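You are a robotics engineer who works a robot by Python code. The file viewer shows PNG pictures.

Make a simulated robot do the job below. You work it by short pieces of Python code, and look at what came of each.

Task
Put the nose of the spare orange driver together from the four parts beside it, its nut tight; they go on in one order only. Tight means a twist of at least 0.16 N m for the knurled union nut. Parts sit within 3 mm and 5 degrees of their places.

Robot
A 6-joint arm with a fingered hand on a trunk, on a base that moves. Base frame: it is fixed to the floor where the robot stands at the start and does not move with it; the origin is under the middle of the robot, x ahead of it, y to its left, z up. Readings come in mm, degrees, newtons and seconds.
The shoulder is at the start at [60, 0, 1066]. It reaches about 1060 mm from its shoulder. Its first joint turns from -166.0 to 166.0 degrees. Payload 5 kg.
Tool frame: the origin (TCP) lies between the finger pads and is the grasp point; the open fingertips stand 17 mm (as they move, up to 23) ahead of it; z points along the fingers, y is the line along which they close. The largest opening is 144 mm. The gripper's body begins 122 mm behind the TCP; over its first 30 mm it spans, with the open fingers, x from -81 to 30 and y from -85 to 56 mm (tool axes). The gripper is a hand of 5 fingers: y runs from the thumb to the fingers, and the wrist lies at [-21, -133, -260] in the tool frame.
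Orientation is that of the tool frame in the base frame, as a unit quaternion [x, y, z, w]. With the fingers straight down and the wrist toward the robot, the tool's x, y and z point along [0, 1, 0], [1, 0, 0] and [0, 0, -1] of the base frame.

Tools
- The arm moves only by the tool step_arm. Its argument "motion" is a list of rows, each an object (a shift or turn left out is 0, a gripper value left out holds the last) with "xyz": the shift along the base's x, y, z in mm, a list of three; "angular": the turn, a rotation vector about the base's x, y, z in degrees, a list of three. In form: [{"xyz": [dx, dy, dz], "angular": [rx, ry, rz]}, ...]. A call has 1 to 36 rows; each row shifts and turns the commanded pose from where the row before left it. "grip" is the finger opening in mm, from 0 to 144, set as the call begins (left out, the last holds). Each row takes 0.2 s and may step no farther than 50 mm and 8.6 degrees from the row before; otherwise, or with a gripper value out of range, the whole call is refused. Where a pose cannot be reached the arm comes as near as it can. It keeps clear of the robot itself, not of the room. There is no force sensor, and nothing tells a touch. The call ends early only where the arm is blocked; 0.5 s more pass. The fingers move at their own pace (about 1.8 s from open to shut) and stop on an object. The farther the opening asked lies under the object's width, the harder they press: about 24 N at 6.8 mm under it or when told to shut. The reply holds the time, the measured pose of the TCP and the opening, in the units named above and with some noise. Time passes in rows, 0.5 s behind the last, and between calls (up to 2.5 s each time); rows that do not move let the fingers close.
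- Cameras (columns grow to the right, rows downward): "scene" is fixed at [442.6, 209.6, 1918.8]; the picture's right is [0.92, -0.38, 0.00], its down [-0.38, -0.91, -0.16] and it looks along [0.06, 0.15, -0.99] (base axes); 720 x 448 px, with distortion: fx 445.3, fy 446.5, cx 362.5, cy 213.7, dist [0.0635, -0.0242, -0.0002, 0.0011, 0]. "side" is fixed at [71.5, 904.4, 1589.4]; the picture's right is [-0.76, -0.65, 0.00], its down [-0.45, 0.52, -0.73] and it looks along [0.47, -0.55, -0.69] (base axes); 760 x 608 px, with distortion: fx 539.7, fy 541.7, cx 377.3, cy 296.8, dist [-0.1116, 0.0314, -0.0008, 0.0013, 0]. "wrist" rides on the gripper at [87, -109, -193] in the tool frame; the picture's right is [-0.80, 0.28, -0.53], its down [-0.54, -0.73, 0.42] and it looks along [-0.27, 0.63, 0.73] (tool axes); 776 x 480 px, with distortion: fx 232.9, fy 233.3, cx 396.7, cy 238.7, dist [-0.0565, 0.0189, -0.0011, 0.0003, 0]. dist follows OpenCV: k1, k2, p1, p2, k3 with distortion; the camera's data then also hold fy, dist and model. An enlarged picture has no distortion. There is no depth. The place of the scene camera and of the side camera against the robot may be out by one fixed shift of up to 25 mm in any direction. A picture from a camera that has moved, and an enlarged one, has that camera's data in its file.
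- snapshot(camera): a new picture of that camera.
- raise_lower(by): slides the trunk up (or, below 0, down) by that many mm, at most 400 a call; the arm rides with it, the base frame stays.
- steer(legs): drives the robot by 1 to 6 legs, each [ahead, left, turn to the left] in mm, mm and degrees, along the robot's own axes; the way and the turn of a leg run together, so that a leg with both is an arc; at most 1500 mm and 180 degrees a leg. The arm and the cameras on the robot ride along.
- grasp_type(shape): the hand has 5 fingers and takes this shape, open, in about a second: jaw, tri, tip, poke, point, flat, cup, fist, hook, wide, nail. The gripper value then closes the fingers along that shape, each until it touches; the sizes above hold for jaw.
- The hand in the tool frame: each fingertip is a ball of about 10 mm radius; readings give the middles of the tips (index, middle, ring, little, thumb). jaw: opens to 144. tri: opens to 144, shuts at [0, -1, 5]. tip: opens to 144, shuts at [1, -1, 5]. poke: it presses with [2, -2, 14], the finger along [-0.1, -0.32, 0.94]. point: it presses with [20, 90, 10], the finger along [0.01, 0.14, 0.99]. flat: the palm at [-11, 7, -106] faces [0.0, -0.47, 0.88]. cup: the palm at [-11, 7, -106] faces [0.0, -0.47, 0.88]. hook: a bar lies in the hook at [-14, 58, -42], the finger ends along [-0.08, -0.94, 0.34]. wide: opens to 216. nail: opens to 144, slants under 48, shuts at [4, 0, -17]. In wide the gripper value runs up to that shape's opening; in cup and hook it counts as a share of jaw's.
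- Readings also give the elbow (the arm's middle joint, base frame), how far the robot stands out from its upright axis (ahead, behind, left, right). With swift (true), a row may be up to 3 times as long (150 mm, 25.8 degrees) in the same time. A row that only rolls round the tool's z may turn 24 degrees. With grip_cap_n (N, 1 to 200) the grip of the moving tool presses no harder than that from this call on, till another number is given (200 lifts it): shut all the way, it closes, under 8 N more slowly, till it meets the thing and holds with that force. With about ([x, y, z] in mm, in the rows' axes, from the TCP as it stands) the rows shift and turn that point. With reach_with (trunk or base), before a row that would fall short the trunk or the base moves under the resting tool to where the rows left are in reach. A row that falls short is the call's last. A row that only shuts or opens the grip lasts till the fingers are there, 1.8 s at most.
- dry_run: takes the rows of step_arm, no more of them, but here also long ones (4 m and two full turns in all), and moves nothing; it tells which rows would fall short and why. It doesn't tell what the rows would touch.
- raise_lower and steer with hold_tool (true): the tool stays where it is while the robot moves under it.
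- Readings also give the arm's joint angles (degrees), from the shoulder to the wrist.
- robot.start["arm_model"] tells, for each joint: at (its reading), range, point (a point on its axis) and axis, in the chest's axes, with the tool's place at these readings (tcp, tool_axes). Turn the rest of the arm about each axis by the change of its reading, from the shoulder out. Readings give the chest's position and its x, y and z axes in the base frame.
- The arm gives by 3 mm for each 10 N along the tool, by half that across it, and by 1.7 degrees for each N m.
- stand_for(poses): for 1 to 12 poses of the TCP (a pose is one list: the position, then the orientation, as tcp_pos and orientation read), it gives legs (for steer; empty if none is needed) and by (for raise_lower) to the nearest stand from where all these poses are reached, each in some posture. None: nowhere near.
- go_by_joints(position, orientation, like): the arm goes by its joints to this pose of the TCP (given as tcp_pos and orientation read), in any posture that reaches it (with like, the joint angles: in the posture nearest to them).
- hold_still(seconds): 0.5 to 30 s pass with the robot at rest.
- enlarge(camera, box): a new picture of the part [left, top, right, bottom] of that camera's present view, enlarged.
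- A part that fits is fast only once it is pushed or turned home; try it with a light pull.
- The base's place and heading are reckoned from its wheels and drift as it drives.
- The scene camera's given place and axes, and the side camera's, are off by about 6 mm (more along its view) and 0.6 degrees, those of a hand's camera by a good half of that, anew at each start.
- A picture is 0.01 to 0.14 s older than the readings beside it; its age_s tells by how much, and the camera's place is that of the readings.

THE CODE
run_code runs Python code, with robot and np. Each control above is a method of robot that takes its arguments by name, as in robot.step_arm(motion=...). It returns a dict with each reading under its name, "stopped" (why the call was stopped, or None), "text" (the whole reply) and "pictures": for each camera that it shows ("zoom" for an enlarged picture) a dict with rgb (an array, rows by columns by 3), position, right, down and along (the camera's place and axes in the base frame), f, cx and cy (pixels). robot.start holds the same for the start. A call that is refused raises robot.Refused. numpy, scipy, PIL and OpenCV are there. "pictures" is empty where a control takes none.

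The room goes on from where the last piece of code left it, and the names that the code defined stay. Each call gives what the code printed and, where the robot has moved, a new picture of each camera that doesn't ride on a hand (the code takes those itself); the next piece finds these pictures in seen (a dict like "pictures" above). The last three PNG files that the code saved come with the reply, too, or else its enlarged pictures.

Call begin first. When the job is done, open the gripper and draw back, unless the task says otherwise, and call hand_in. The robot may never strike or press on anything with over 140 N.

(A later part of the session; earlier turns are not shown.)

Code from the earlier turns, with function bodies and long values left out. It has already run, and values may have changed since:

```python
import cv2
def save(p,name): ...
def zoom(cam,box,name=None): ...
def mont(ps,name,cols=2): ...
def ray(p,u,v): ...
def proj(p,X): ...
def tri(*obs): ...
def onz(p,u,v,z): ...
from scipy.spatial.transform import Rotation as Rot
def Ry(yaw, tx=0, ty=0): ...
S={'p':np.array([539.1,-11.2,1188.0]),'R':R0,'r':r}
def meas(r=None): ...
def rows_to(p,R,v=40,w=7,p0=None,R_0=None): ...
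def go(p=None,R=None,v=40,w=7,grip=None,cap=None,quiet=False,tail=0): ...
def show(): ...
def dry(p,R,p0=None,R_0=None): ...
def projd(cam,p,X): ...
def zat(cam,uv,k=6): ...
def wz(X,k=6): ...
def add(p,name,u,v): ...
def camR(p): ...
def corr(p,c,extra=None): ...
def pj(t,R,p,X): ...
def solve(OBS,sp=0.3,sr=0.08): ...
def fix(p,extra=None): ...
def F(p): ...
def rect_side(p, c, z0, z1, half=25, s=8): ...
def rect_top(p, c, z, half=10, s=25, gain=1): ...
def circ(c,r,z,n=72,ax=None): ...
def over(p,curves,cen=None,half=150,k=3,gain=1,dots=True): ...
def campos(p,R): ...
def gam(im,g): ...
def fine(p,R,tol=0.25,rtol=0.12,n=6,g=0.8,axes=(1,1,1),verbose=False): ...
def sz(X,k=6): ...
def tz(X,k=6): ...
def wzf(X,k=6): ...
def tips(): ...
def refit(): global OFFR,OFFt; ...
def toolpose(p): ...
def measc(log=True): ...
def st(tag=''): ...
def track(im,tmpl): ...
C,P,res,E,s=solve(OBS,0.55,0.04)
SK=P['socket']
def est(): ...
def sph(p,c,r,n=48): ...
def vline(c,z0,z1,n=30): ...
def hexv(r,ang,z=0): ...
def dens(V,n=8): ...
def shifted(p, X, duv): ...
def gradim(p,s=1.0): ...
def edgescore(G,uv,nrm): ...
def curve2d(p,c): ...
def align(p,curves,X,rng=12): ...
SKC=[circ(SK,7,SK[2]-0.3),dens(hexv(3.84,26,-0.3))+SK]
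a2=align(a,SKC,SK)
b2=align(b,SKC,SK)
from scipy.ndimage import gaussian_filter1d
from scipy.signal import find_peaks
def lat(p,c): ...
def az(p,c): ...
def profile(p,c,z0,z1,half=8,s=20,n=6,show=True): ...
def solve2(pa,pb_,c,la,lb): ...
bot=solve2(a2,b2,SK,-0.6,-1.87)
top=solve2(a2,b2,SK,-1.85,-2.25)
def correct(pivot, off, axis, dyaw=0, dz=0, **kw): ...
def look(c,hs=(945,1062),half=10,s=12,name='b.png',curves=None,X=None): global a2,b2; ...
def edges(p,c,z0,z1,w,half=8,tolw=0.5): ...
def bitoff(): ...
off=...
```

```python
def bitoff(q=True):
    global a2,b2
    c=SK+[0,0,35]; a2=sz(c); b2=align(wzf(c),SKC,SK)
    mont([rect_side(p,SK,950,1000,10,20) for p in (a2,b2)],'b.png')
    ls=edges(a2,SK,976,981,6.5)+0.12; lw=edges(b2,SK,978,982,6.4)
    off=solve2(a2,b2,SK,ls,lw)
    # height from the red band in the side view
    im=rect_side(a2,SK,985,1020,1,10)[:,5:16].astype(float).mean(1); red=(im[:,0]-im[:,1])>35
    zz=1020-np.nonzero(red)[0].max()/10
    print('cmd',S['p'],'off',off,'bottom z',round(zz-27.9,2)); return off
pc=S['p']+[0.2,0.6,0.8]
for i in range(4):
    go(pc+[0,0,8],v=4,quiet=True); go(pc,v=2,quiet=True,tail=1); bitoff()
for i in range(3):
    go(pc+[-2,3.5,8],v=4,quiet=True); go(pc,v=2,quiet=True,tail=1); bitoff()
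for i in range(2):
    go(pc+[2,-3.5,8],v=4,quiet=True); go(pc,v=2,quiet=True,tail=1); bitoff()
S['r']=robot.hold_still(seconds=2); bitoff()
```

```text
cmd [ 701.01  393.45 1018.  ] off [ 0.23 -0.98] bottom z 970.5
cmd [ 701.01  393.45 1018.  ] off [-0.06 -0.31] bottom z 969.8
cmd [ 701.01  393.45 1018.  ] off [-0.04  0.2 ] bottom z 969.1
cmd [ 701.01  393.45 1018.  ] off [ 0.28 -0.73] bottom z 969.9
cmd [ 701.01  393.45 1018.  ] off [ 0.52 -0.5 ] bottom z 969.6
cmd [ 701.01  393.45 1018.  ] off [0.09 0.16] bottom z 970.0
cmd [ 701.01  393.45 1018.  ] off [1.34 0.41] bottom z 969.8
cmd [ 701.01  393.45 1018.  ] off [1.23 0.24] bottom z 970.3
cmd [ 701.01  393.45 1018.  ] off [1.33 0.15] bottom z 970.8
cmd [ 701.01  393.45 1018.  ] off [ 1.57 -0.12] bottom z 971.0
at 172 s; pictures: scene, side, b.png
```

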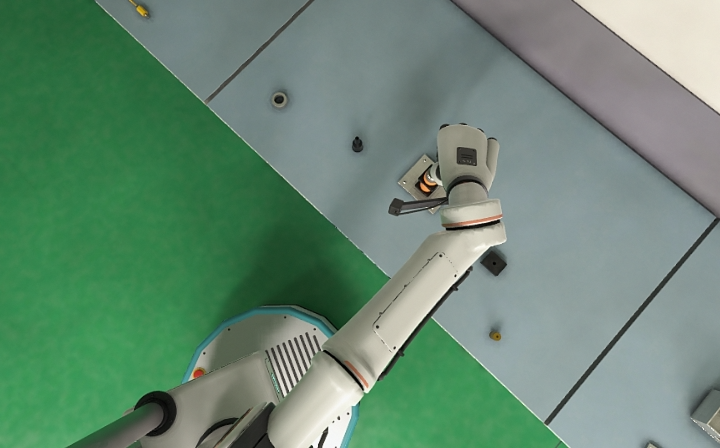

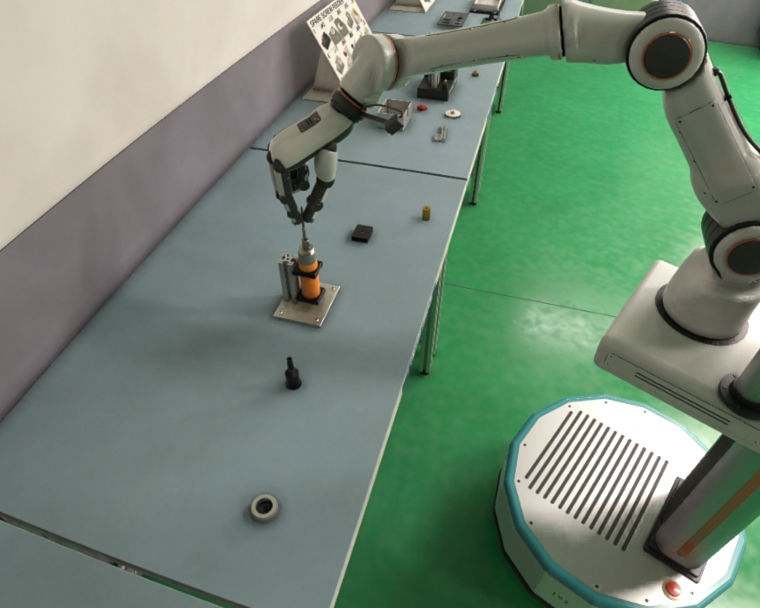

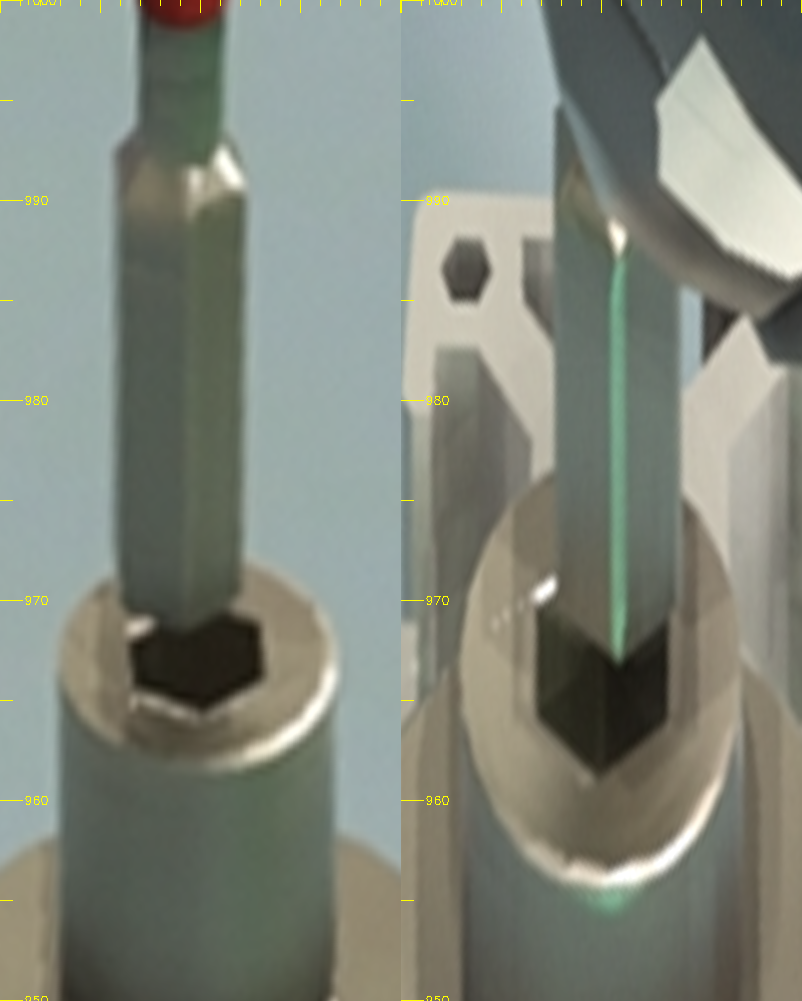

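```python
def bitoff():
    global a2,b2
    c=SK+[0,0,35]; a2=sz(c); b2=align(wzf(c),SKC,SK)
    mont([rect_side(p,SK,950,1000,10,20) for p in (a2,b2)],'b.png')
    ls=edges(a2,SK,975,979,6.5)+0.12; lw=edges(b2,SK,976,979,6.4)
    off=solve2(a2,b2,SK,ls,lw)
    im=rect_side(a2,SK,975,1020,3,10)[:,25:36].astype(float).mean(1); red=(im[:,0]-im[:,1])>35
    zz=1020-np.nonzero(red)[0].max()/10-27.9
    print('cmd',S['p'],'off',off,'bottom z',round(zz,2)); return off,zz
off,zz=bitoff()
ok=False
for i in range(14):
    go(S['p']+[-0.55*off[0],-0.55*off[1],0.6*(968.4-zz)],tail=1,quiet=True)
    off,zz=bitoff()
    if np.linalg.norm(off)<0.3 and zz<969.2: ok=True; break
if ok:
    go(S['p']+[0,0,965.2-zz],v=1.5,tail=1); off,zz=bitoff()
```

```text
cmd [ 701.01  393.45 1018.  ] off [ 1.62 -0.12] bottom z 971.0
cmd [ 700.12  393.52 1016.44] off [0.64 0.09] bottom z 968.7
cmd [ 699.77  393.47 1016.26] off [ 0.76 -0.02] bottom z 968.8
cmd [ 699.35  393.48 1016.02] off [-0.97 -0.02] bottom z 967.5
cmd [ 699.88  393.49 1016.56] off [0.03 0.18] bottom z 968.6
t 174.7 pos [ 700.7  391.9 1015.5] err [ 0.82 -1.59  2.34] rerr [ 0.14  0.21 -0.27] open 0.0 q [-23.1, 32.3, 0.0, 74.5, 23.0, 49.5, -69.4]
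cmd [ 699.88  393.49 1013.16] off [-0.28 -0.25] bottom z 965.0
at 175 s; pictures: scene, side, b.png
```

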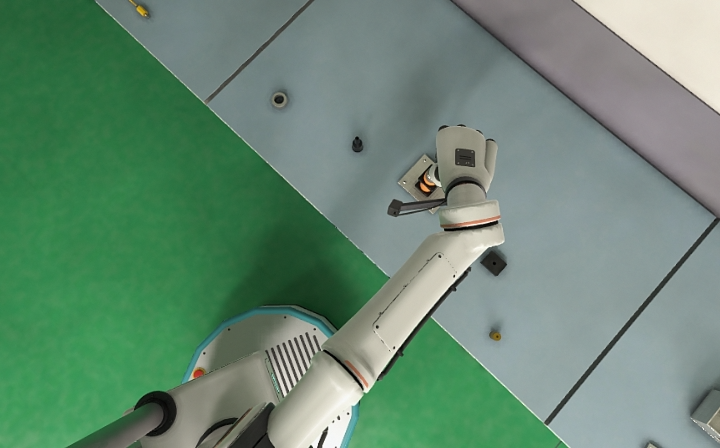

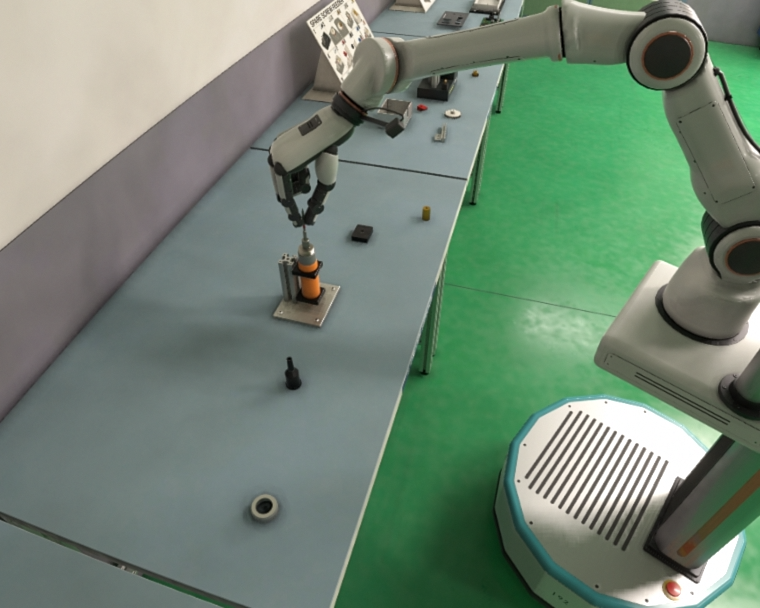

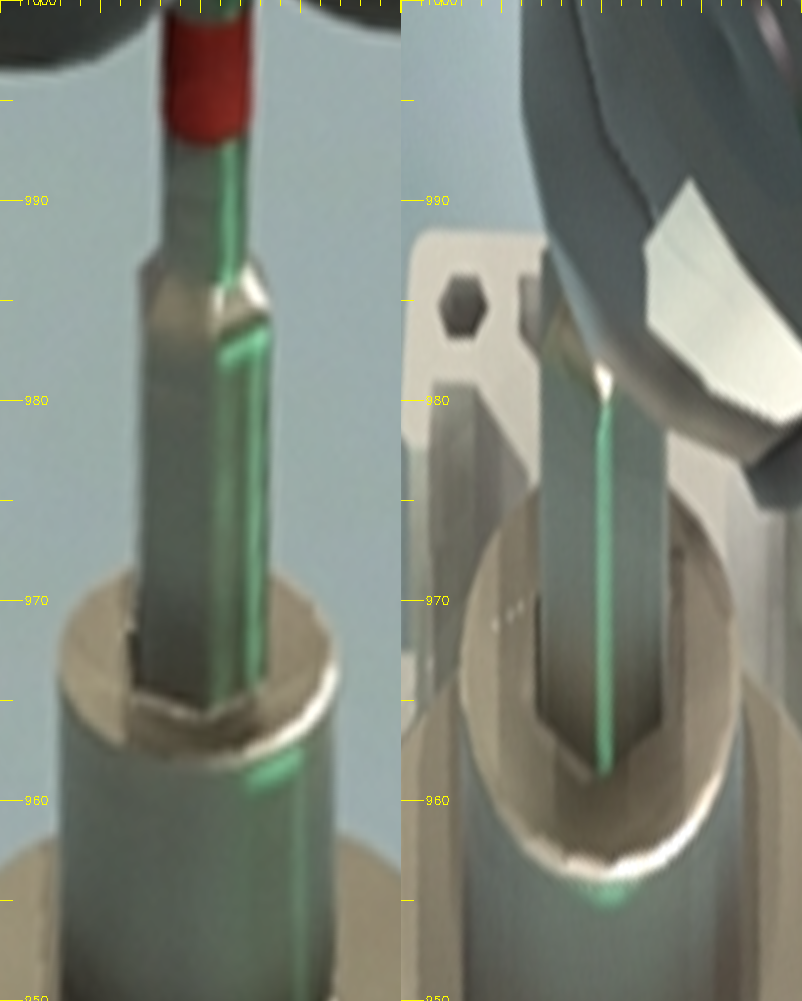

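```python
def bitz(name='b.png'):
    global a2,b2
    c=SK+[0,0,30]; a2=sz(c); b2=align(wzf(c),[SKC[0]],SK)
    mont([rect_side(p,SK,945,1040,14,10) for p in (a2,b2)],name)
    im=rect_side(a2,SK,970,1020,3,10)[:,25:36].astype(float).mean(1); red=(im[:,0]-im[:,1])>35
    zz=1020-np.nonzero(red)[0].max()/10-27.9
    print('cmd',S['p'],'est',est()[0],'bottom z',round(zz,2),'cmd-bottom',round(S['p'][2]-zz,1),S['r']['fingertips'][0],S['r']['fingertips'][4]); return zz
for i in range(8):
    go(S['p']+[0,0,-2.5],v=1.25,tail=1,quiet=True); zz=bitz()
    if S['p'][2]-zz<46: break
```

```text
cmd [ 699.88  393.49 1010.66] est [ 700.41  392.92 1014.33] bottom z 963.4 cmd-bottom 47.3 [1.9, 9.0, 6.4] [0.3, -9.9, 4.4]
cmd [ 699.88  393.49 1008.16] est [ 700.19  393.81 1011.58] bottom z 961.4 cmd-bottom 46.8 [1.9, 9.0, 6.4] [0.3, -9.9, 4.4]
cmd [ 699.88  393.49 1005.66] est [ 699.52  392.91 1008.51] bottom z 958.2 cmd-bottom 47.5 [2.0, 10.5, 6.3] [0.3, -9.9, 4.4]
cmd [ 699.88  393.49 1003.16] est [ 700.25  392.6  1007.87] bottom z 957.4 cmd-bottom 45.8 [1.1, 9.0, 5.4] [0.8, -10.0, 4.4]
at 178 s; pictures: scene, side, b.png
```

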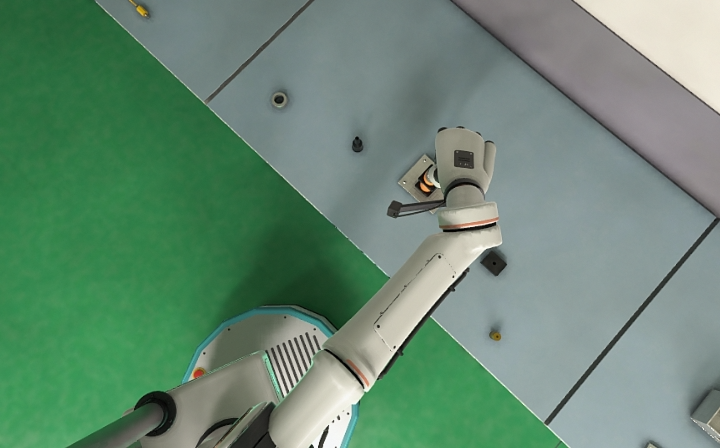

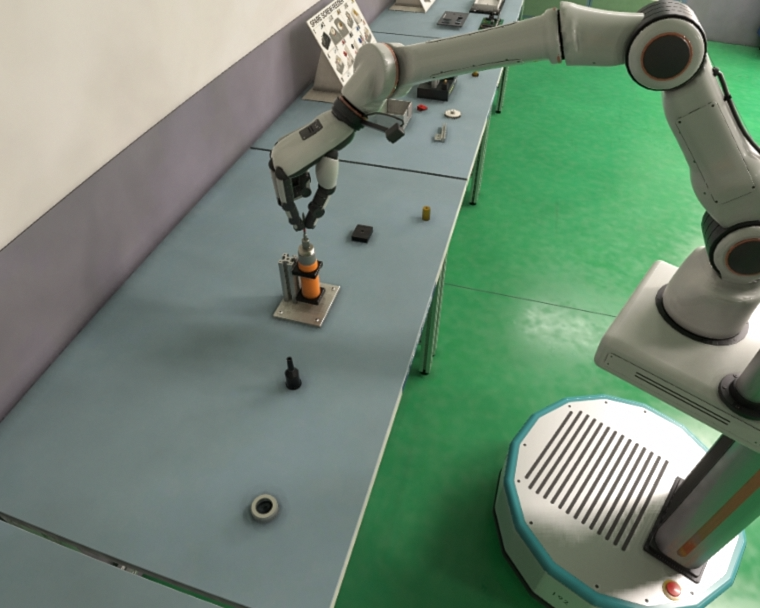

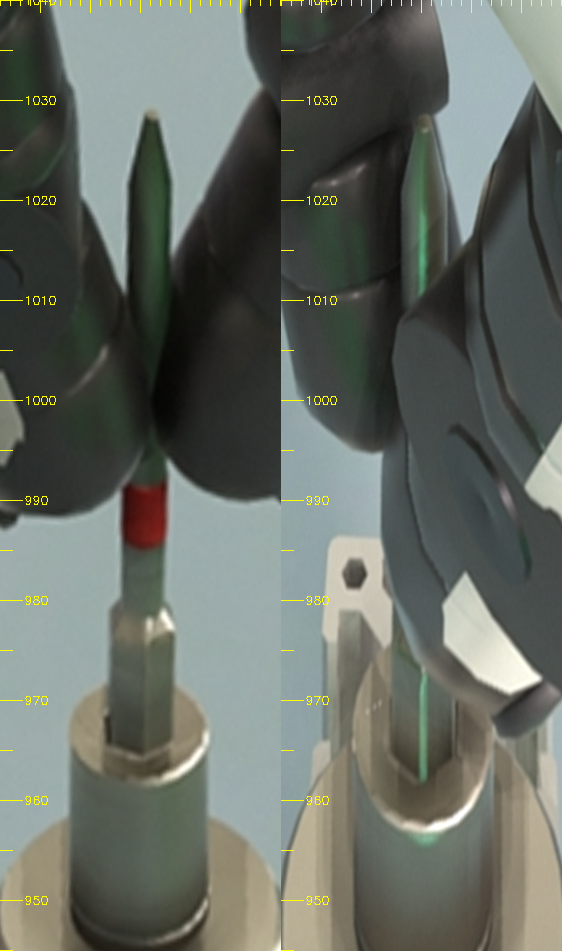

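```python
off=solve2(a2,b2,SK,0.7,0.2); print(off)
go(S['p']+[-off[0],-off[1],0],grip=0,cap=20,tail=3,quiet=True); zz=bitz()
for i in range(3):
    go(S['p']+[0,0,-1.5],v=0.75,tail=1,quiet=True); zz=bitz()
```

```text
[-0.52 -0.48]
cmd [ 700.4   393.97 1003.16] est [ 700.66  393.87 1007.86] bottom z 957.5 cmd-bottom 45.7 [2.0, 10.3, 5.8] [0.1, -8.4, 3.6]
cmd [ 700.4   393.97 1001.66] est [ 700.4   394.5  1007.65] bottom z 956.9 cmd-bottom 44.8 [2.0, 10.3, 5.8] [0.1, -8.4, 3.6]
cmd [ 700.4   393.97 1000.16] est [ 701.63  394.26 1005.75] bottom z 956.6 cmd-bottom 43.6 [2.0, 10.3, 5.8] [0.1, -8.4, 3.6]
cmd [700.4  393.97 998.66] est [ 701.2   393.86 1005.37] bottom z 956.2 cmd-bottom 42.5 [2.0, 10.3, 5.8] [0.1, -8.4, 3.6]
at 181 s; pictures: scene, side, b.png
```

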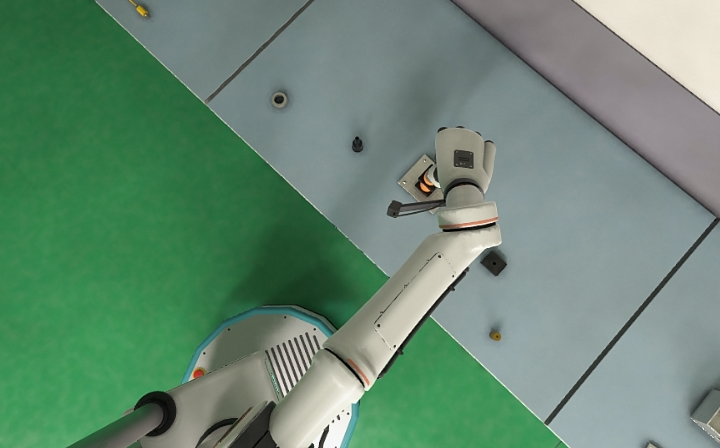

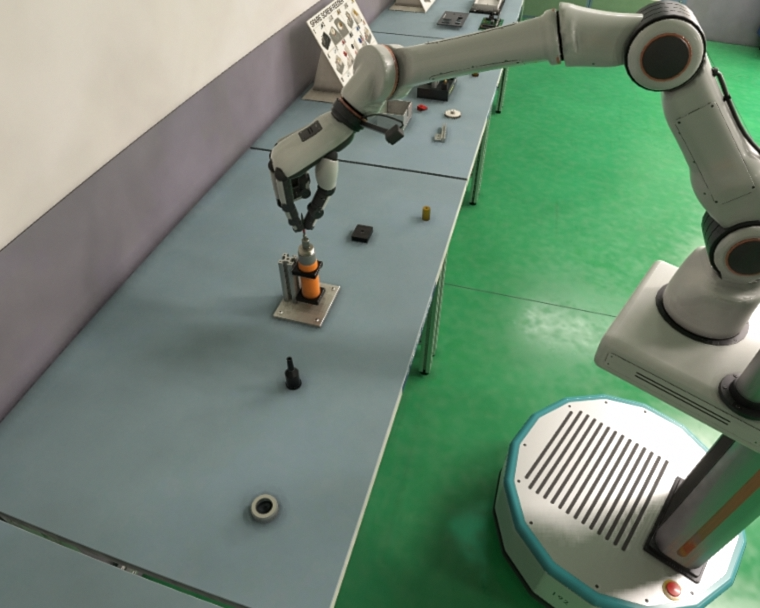

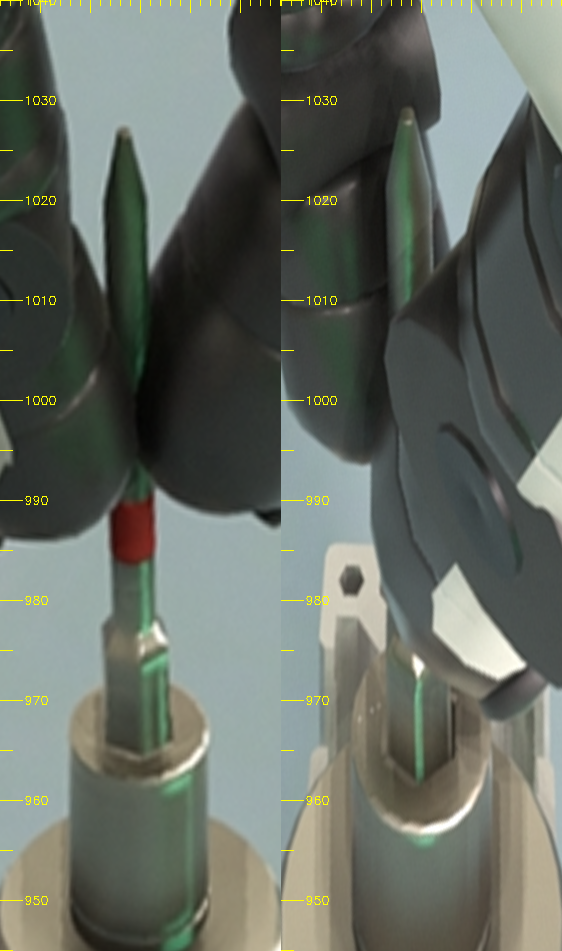

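```python
off=solve2(a2,b2,SK,-0.7,-0.7); print(off)
go(S['p']+[-off[0],-off[1],0],grip=0,cap=24,tail=2,quiet=True); zz=bitz()
for i in range(3):
    go(S['p']+[0,0,-1.2],v=0.6,tail=1,quiet=True); zz=bitz()
```

```text
[0.11 0.83]
cmd [700.29 393.14 998.66] est [ 701.41  393.79 1005.07] bottom z 955.5 cmd-bottom 43.2 [3.2, 9.5, 6.0] [0.8, -10.4, 4.1]
cmd [700.29 393.14 997.46] est [ 701.12  392.96 1004.5 ] bottom z 955.3 cmd-bottom 42.2 [3.2, 9.5, 6.0] [0.8, -10.4, 4.1]
cmd [700.29 393.14 996.26] est [ 700.6   393.87 1003.25] bottom z 953.3 cmd-bottom 43.0 [3.2, 9.5, 6.0] [0.8, -10.4, 4.1]
cmd [700.29 393.14 995.06] est [ 701.03  393.19 1001.87] bottom z 952.4 cmd-bottom 42.7 [3.2, 9.5, 6.0] [0.8, -10.4, 4.1]
at 184 s; pictures: scene, side, b.png
```

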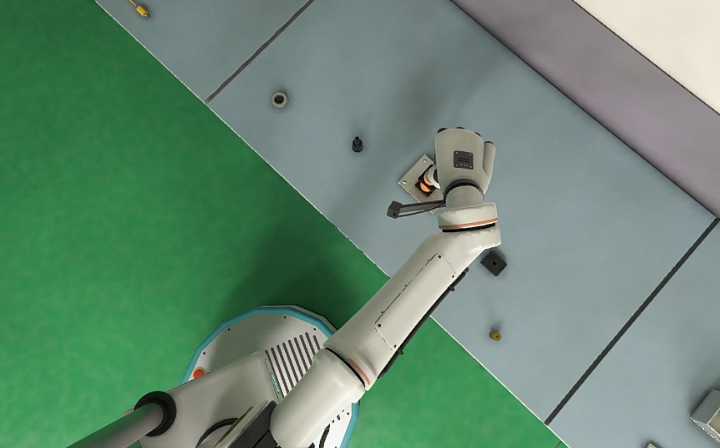

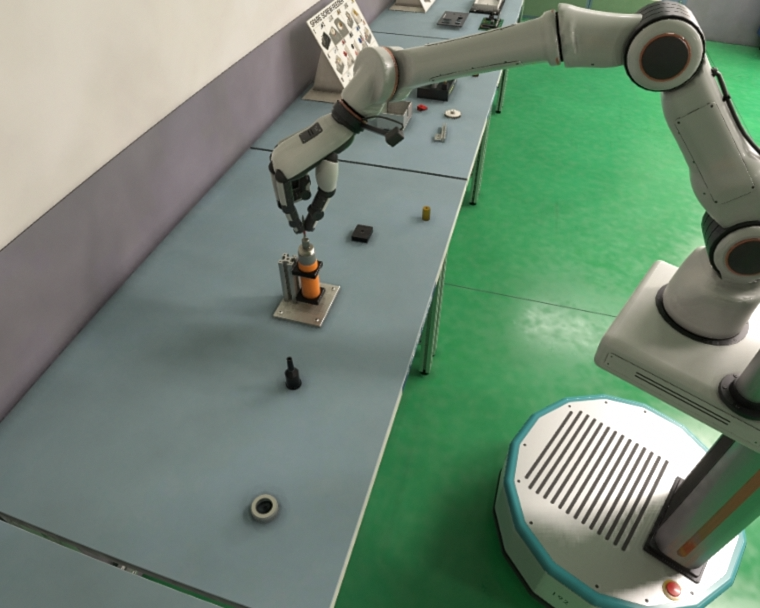

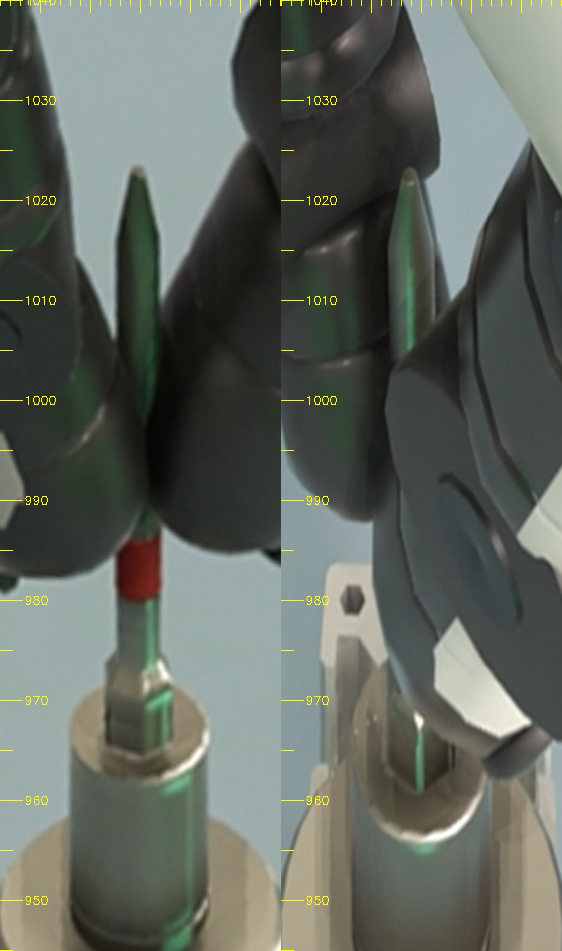

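```python
off=solve2(a2,b2,SK,0,-0.5)
go(S['p']+[-off[0],-off[1],0],tail=1,quiet=True)
for i in range(6):
    go(S['p']+[0,0,-1.2],v=0.6,tail=1,quiet=True); zz=bitz()
    if S['p'][2]-zz<40.3: break
```

```text
cmd [700.71 392.79 993.86] est [ 701.8   392.33 1001.38] bottom z 951.6 cmd-bottom 42.3 [3.2, 9.5, 6.0] [1.3, -8.7, 4.2]
cmd [700.71 392.79 992.66] est [ 701.81  392.33 1001.2 ] bottom z 951.6 cmd-bottom 41.1 [3.2, 9.5, 6.0] [1.3, -8.7, 4.2]
cmd [700.71 392.79 991.46] est [ 702.43  392.25 1000.71] bottom z 951.5 cmd-bottom 40.0 [3.2, 9.5, 6.0] [1.3, -8.7, 4.2]
at 187 s; pictures: scene, side, b.png
```

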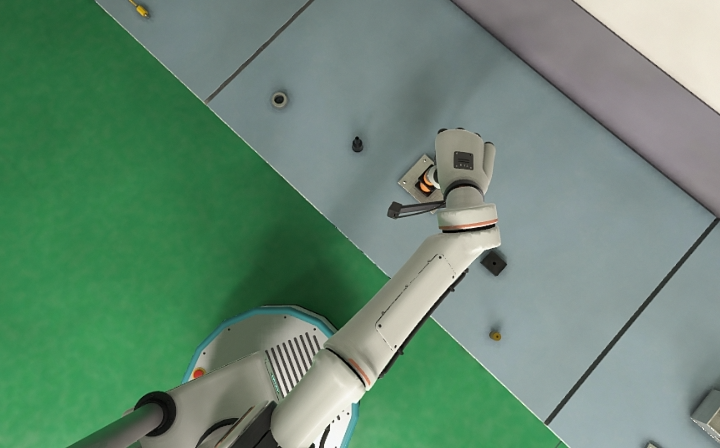

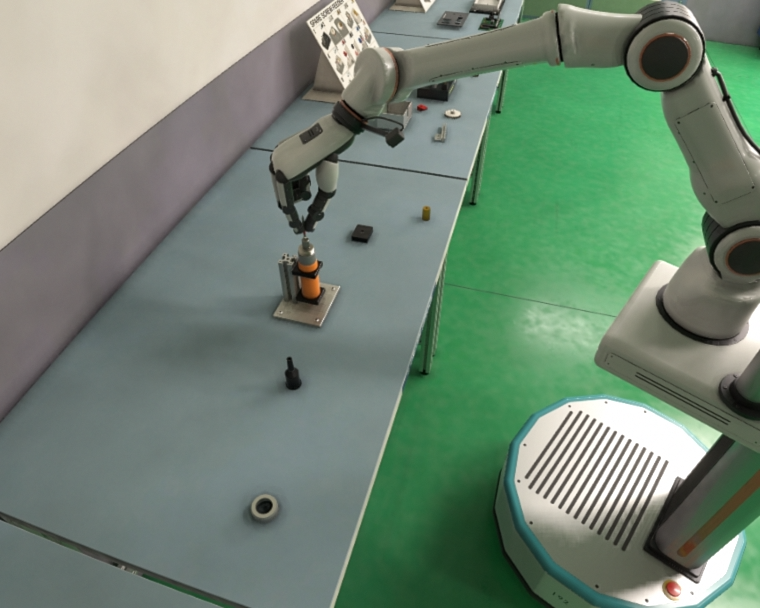

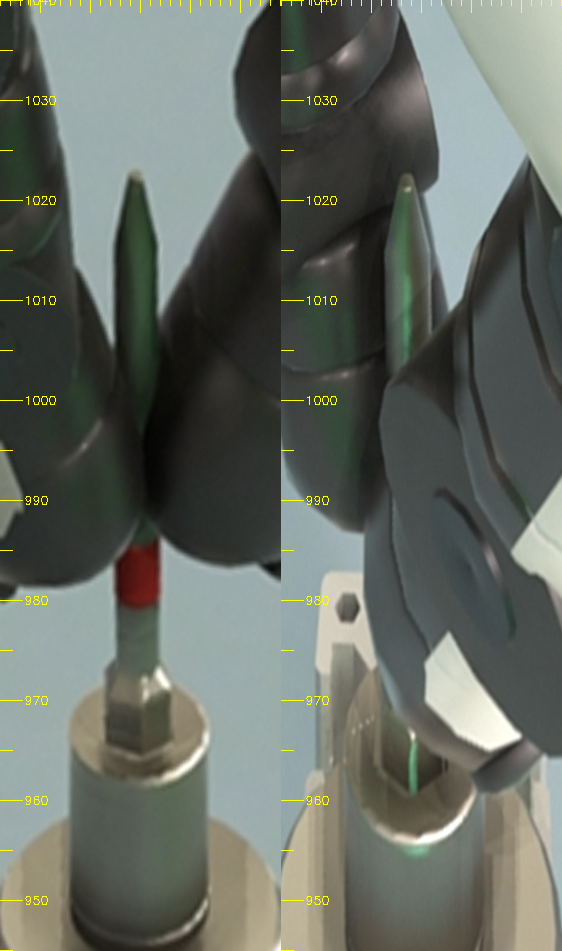

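```python
go([700.4,393.0,998.3],v=2,tail=1,quiet=True); bitz()
go([700.4,393.0,1000.3],v=1,tail=2,quiet=True); bitz()
go([700.4,393.0,998.0],v=1,tail=1,quiet=True); bitz()
go(grip=30,tail=5)
go(S['p']+[0,0,60],v=10)
bitz()
t=tz(SK)
```

```text
cmd [700.4 393.  998.3] est [ 701.62  393.57 1001.9 ] bottom z 951.3 cmd-bottom 47.0 [3.2, 9.5, 6.0] [1.3, -8.7, 4.2]
cmd [ 700.4  393.  1000.3] est [ 700.39  393.83 1002.06] bottom z 951.1 cmd-bottom 49.2 [3.2, 9.5, 6.0] [1.9, -10.2, 4.2]
cmd [700.4 393.  998. ] est [ 700.14  393.2  1001.74] bottom z 951.3 cmd-bottom 46.7 [3.2, 9.5, 6.0] [1.6, -9.7, 3.7]
t 192.1 pos [700.2 392.3 998.3] err [-0.2 -0.7  0.3] rerr [ 0.14  0.21 -0.27] open 31.3 q [-23.1, 32.9, 0.0, 75.8, 24.8, 47.7, -70.6]
t 193.7 pos [ 700.   393.2 1060.5] err [-0.4  0.2  2.5] rerr [ 0.14  0.21 -0.27] open 31.2 q [-23.1, 30.9, 0.0, 70.3, 18.2, 55.0, -66.5]
cmd [ 700.4  393.  1058. ] est [ 699.61  393.04 1060.92] bottom z 951.4 cmd-bottom 106.6 [0.1, 25.0, 6.1] [-0.1, -27.3, 4.4]
at 194 s; pictures: scene, side, b.png
```

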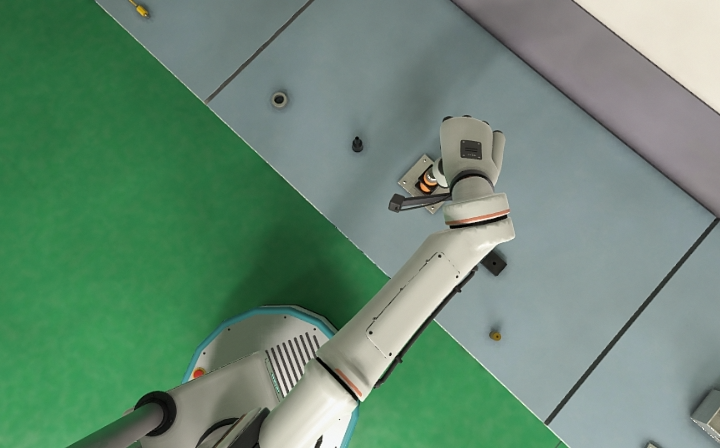

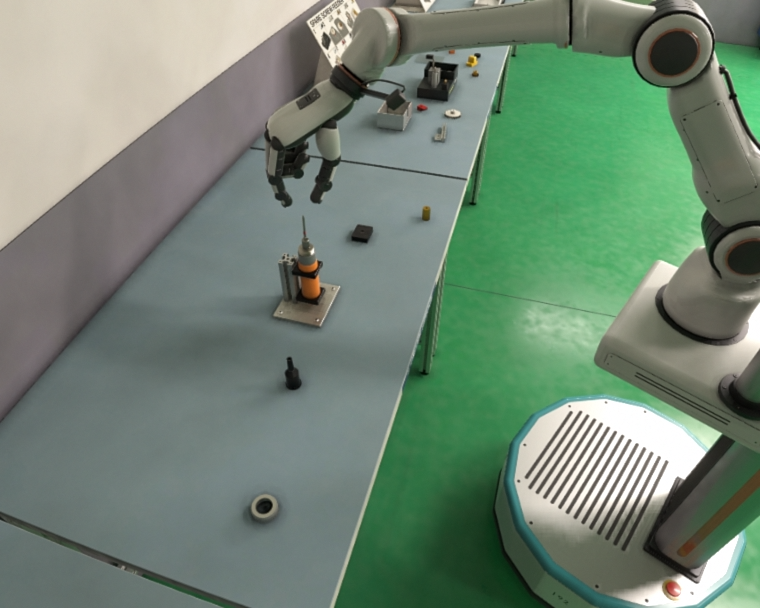

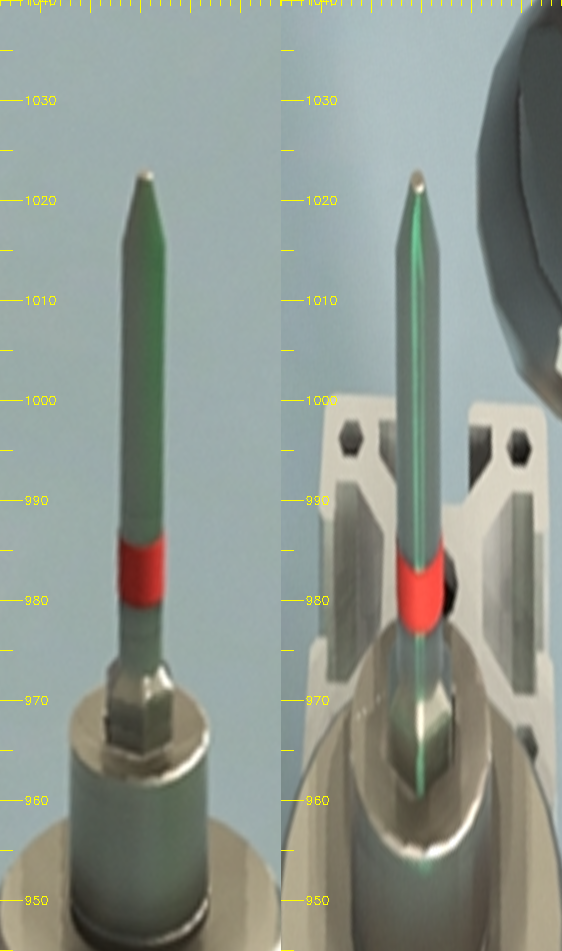

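```python
def gshape(sh):
    r=robot.grasp_type(shape=sh); S['r']=r; print(sh,r['opening'],r['stopped'])
go([700,393,1100],quiet=True)
Y=P['ytop']; Rs=Ry(45)
go([700,20,1080],Rs)
gshape('tri')
ps=np.array([Y[0],Y[1],818.5])-Rs.apply([0,1.3,5])
go(ps+[0,0,45],grip=42,cap=10,tail=2)
def settle(p,n=3,g=0.7):
    es=[]
    for i in range(n):
        mp,mR=est(); es.append(mp-S['p'])
        go(np.array(p)-np.mean(es,0),quiet=True,tail=1)
    mp,mR=est(); print('settle',mp,'err',mp-p,'bias',np.mean(es,0)); return np.mean(es,0)
bias=settle(ps+[0,0,45])
go(ps-bias,v=8,tail=2)
mp,mR=est(); print('sleeve in tool',mR.inv().apply(np.array([Y[0],Y[1],818.5])-mp),S['r']['fingertips'])
c=[Y[0],Y[1],820]; a=sz(c); b=wzf(c)
YC=[circ(Y,9,Y[2]),circ(Y,2.6,Y[2]),circ(Y,10,799.8)]
mont([over(p,YC,cen=c,half=h,k=400/h) for p,h in ((a,130),(b,230))],'a.png')
```

```text
t 197.6 pos [ 700.6   21.4 1084.1] err [0.6 1.4 4.1] rerr [ 0.    0.   -0.28] open 31.2 q [8.9, 19.6, 0.0, 81.5, 14.8, 70.3, -85.7]
tri 134.5 None
t 200.6 pos [698.7   1.  870.9] err [-0.77  1.98  2.4 ] rerr [ 0.    0.   -0.18] open 41.4 q [11.0, 31.4, 0.0, 95.7, 36.4, 48.0, -103.1]
settle [699.53  -1.18 868.39] err [ 0.07 -0.2  -0.11] bias [-0.31  1.7   2.08]
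t 204.3 pos [699.6  -3.5 823.7] err [-0.18 -0.82  2.28] rerr [ 0.    0.   -0.18] open 42.2 q [11.3, 35.7, 0.0, 96.2, 41.9, 44.6, -108.2]
sleeve in tool [0.94 2.49 5.44] [[11.7, 31.0, 6.7], [-12.0, 31.1, 4.8], [-35.6, -9.4, -77.9], [-50.6, -12.0, -87.7], [0.6, -33.0, 4.5]]
at 204 s; pictures: scene, side, a.png
```

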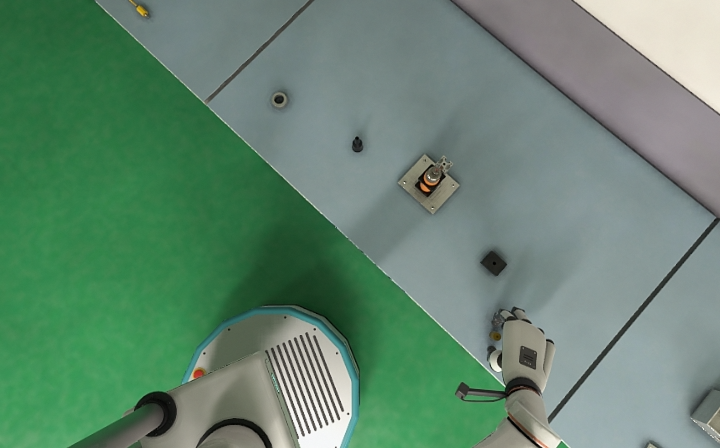

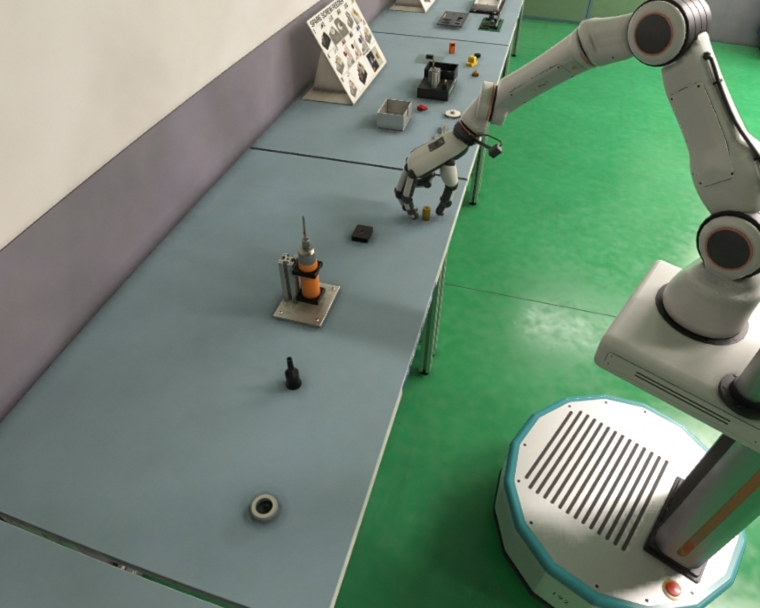

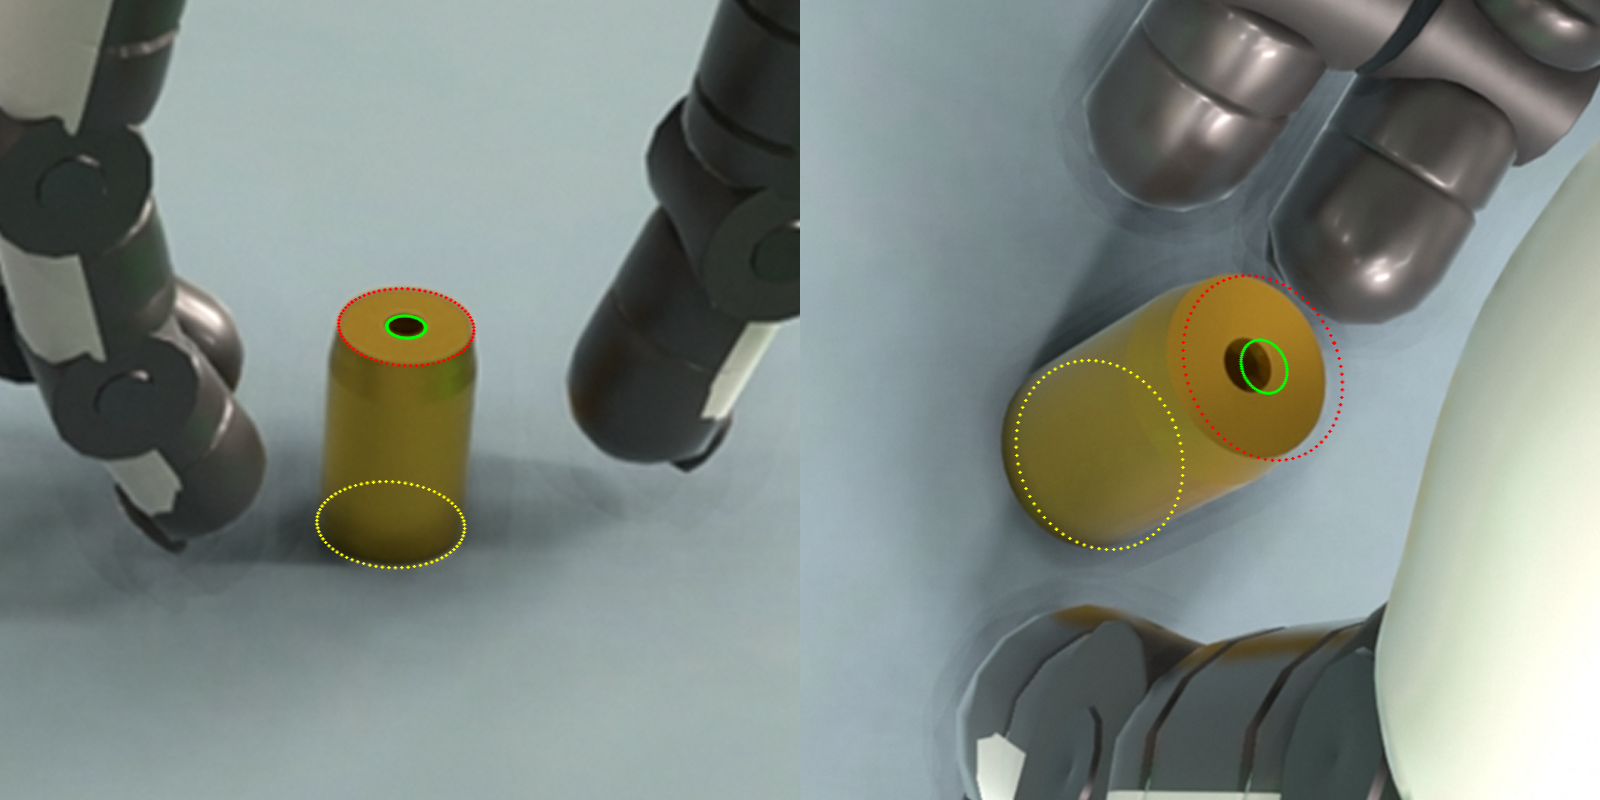

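```python
def in_tool(X,curves,zref=None):
    # X (base) in the tool frame, from the wrist picture's line of sight and the estimated height
    mp,mR=est(); b=wzf(X); b2=align(b,curves,X,rng=16)
    tp,tR=toolpose(S['w']); tp=tp+(b2['position']-b['position'])
    d=np.array(X)-b2['position']; tp=tp+d*((mp[2] if zref is None else zref)-tp[2])/d[2]
    return tR.inv().apply(np.array(X)-tp),tp
for i in range(3):
    x,tp=in_tool(Y,YC[:2],S['p'][2]+2.1); print(x,tp)
    e=x[:2]-[0,1.0]
    if np.linalg.norm(e)<0.7: break
    go(S['p']+Rs.apply([*(0.8*e),0]),tail=1,quiet=True)
go(grip=22,tail=4)
x,tp=in_tool(Y,YC[:2],S['p'][2]+2.1); print(x,tp,S['r']['fingertips'])
go(grip=0,cap=7,tail=9)
print(S['r']['fingertips'])
c=[Y[0],Y[1],820]; a=sz(c); b=wzf(c)
mont([over(p,YC,cen=c,half=h,k=400/h) for p,h in ((a,130),(b,230))],'a.png')
```

```text
[ 1.98  0.82 -8.25] [701.19  -2.04 823.52]
[ 0.62  0.94 -8.26] [700.15  -1.17 823.52]
t 206.6 pos [698.7  -1.5 824.4] err [0.14 0.16 2.98] rerr [ 0.    0.   -0.18] open 22.1 q [11.2, 35.6, 0.0, 96.4, 42.1, 44.5, -108.3]
[ 0.69  2.69 -8.26] [698.95  -2.45 823.52] [[12.0, 21.9, 4.6], [-11.8, 21.0, 5.4], [-35.1, -10.4, -79.5], [-52.0, -11.4, -88.1], [0.6, -23.6, 5.0]]
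t 209.2 pos [698.7  -1.5 824.3] err [0.14 0.16 2.88] rerr [ 0.    0.   -0.18] open 10.8 q [11.2, 35.6, 0.0, 96.4, 42.1, 44.5, -108.3]
[[13.3, 16.3, 4.8], [-12.8, 14.5, 5.7], [-35.4, -7.0, -91.6], [-52.0, -8.8, -98.6], [0.1, -17.6, 4.1]]
at 209 s; pictures: scene, side, a.png
```

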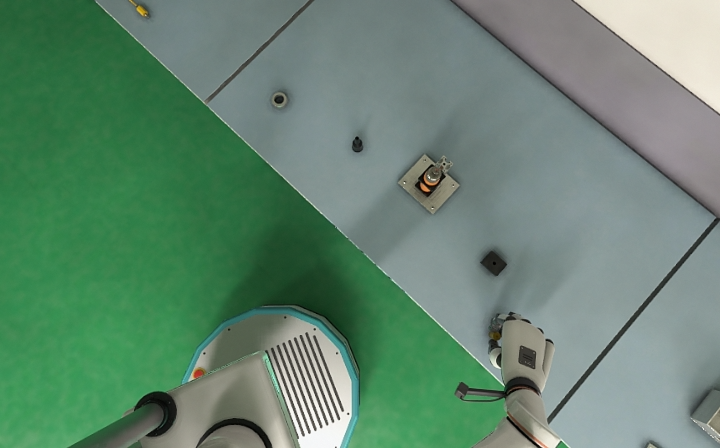

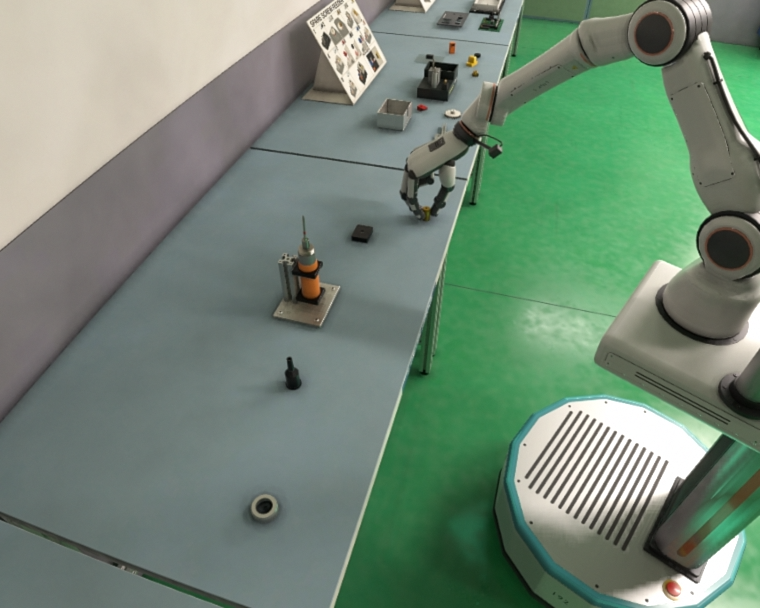

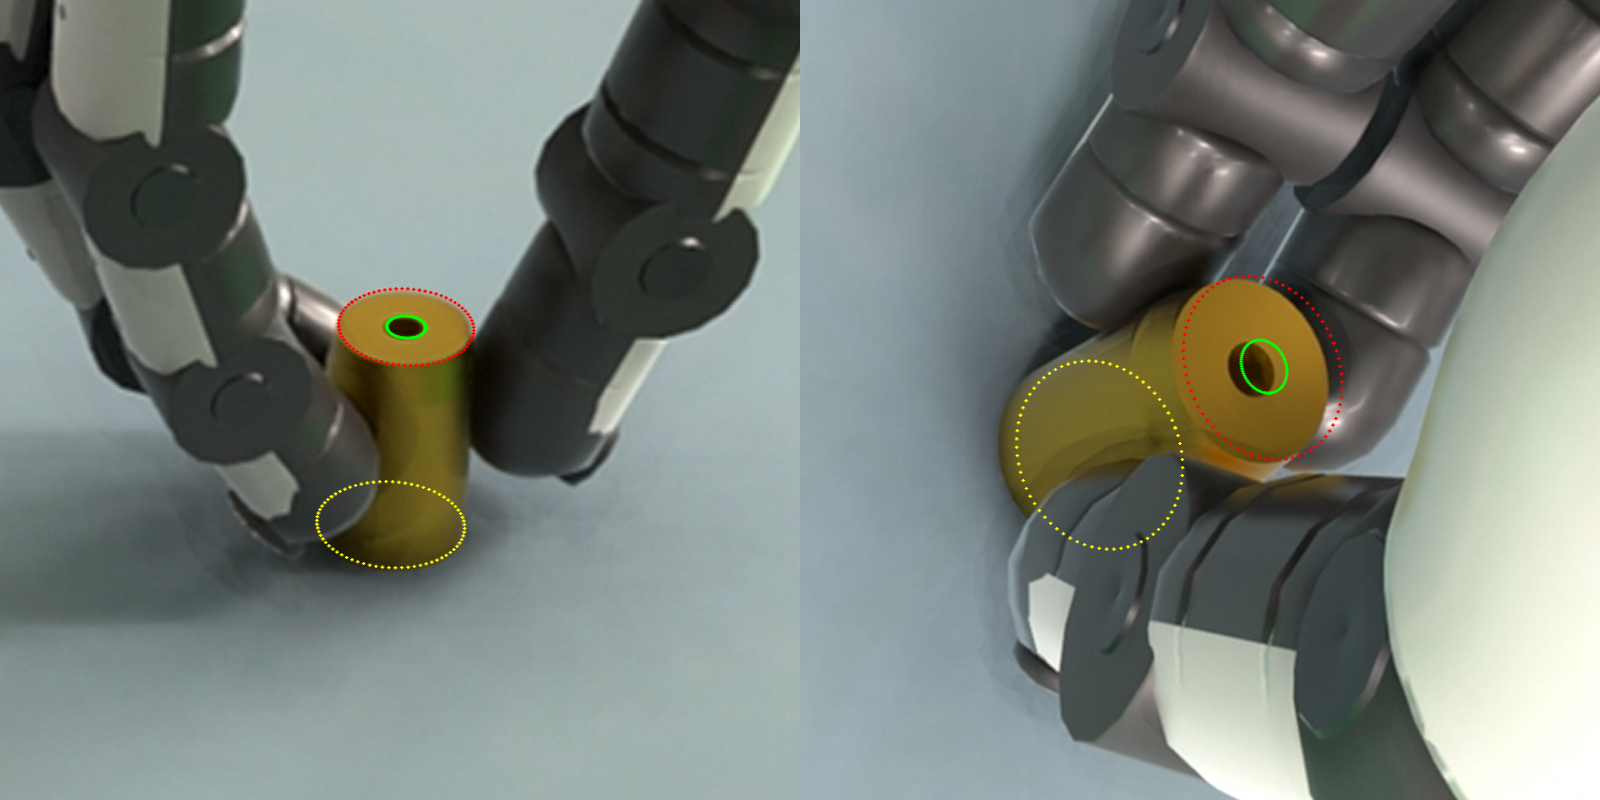

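```python
go(grip=0,cap=12,tail=3)
go(S['p']+[0,0,20],v=4,tail=1)
b=wzf(np.array(Y)+[0,0,10]); a=sz(np.array(Y)+[0,0,10])
YC2=[c+[0,0,20] for c in YC]
mont([over(p,YC2,cen=np.array(Y)+[0,0,10],half=h,k=300/h) for p,h in ((a,130),(b,230))],'a.png')
print(S['r']['opening'],S['r']['fingertips'])
assert S['r']['opening']>7
go([699,0,1090],v=20)
R2=Ry(60)
p2=np.array([SK[0],SK[1],1033])-R2.apply([0.5,1.5,23.8])-[0,0,2]
go([p2[0],p2[1],1090],R2,v=20,w=3)
go(p2,v=6,tail=2)
c=SK+[0,0,55]
a=sz(c); b=wzf(c)
mont([over(p,[vline(SK,SK[2],SK[2]+100)],cen=c,half=h,k=400/h) for p,h in ((a,180),(b,300))],'b.png')
```

```text
t 210.1 pos [698.7  -1.5 824.3] err [0.14 0.16 2.88] rerr [ 0.    0.   -0.18] open 10.1 q [11.2, 35.6, 0.0, 96.4, 42.1, 44.5, -108.3]
t 211.6 pos [700.1  -0.4 843.4] err [1.54 1.26 1.98] rerr [ 0.    0.   -0.18] open 10.1 q [11.1, 33.8, 0.0, 96.2, 39.7, 45.9, -106.1]
10.1 [[13.6, 16.4, 6.5], [-13.3, 13.0, 6.0], [-36.3, -6.7, -93.1], [-52.9, -7.4, -99.3], [-0.5, -14.6, 3.8]]
t 214.7 pos [ 699.3    0.2 1090.7] err [0.3 0.2 0.7] rerr [ 0.    0.   -0.18] open 8.6 q [11.1, 19.8, 0.0, 80.2, 14.2, 72.8, -87.9]
t 219.8 pos [ 697.3  393.9 1093.3] err [-2.28  0.16  3.3 ] rerr [ 0.17  0.19 -0.27] open 11.3 q [-24.2, 34.5, 0.0, 58.3, 6.0, 68.0, -61.8]
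t 221.6 pos [ 698.2  394.1 1056.9] err [-1.38  0.36  2.1 ] rerr [ 0.14  0.08 -0.38] open 10.2 q [-24.3, 34.7, 0.0, 63.1, 9.0, 62.6, -62.5]
at 222 s; pictures: scene, side, a.png, b.png
```

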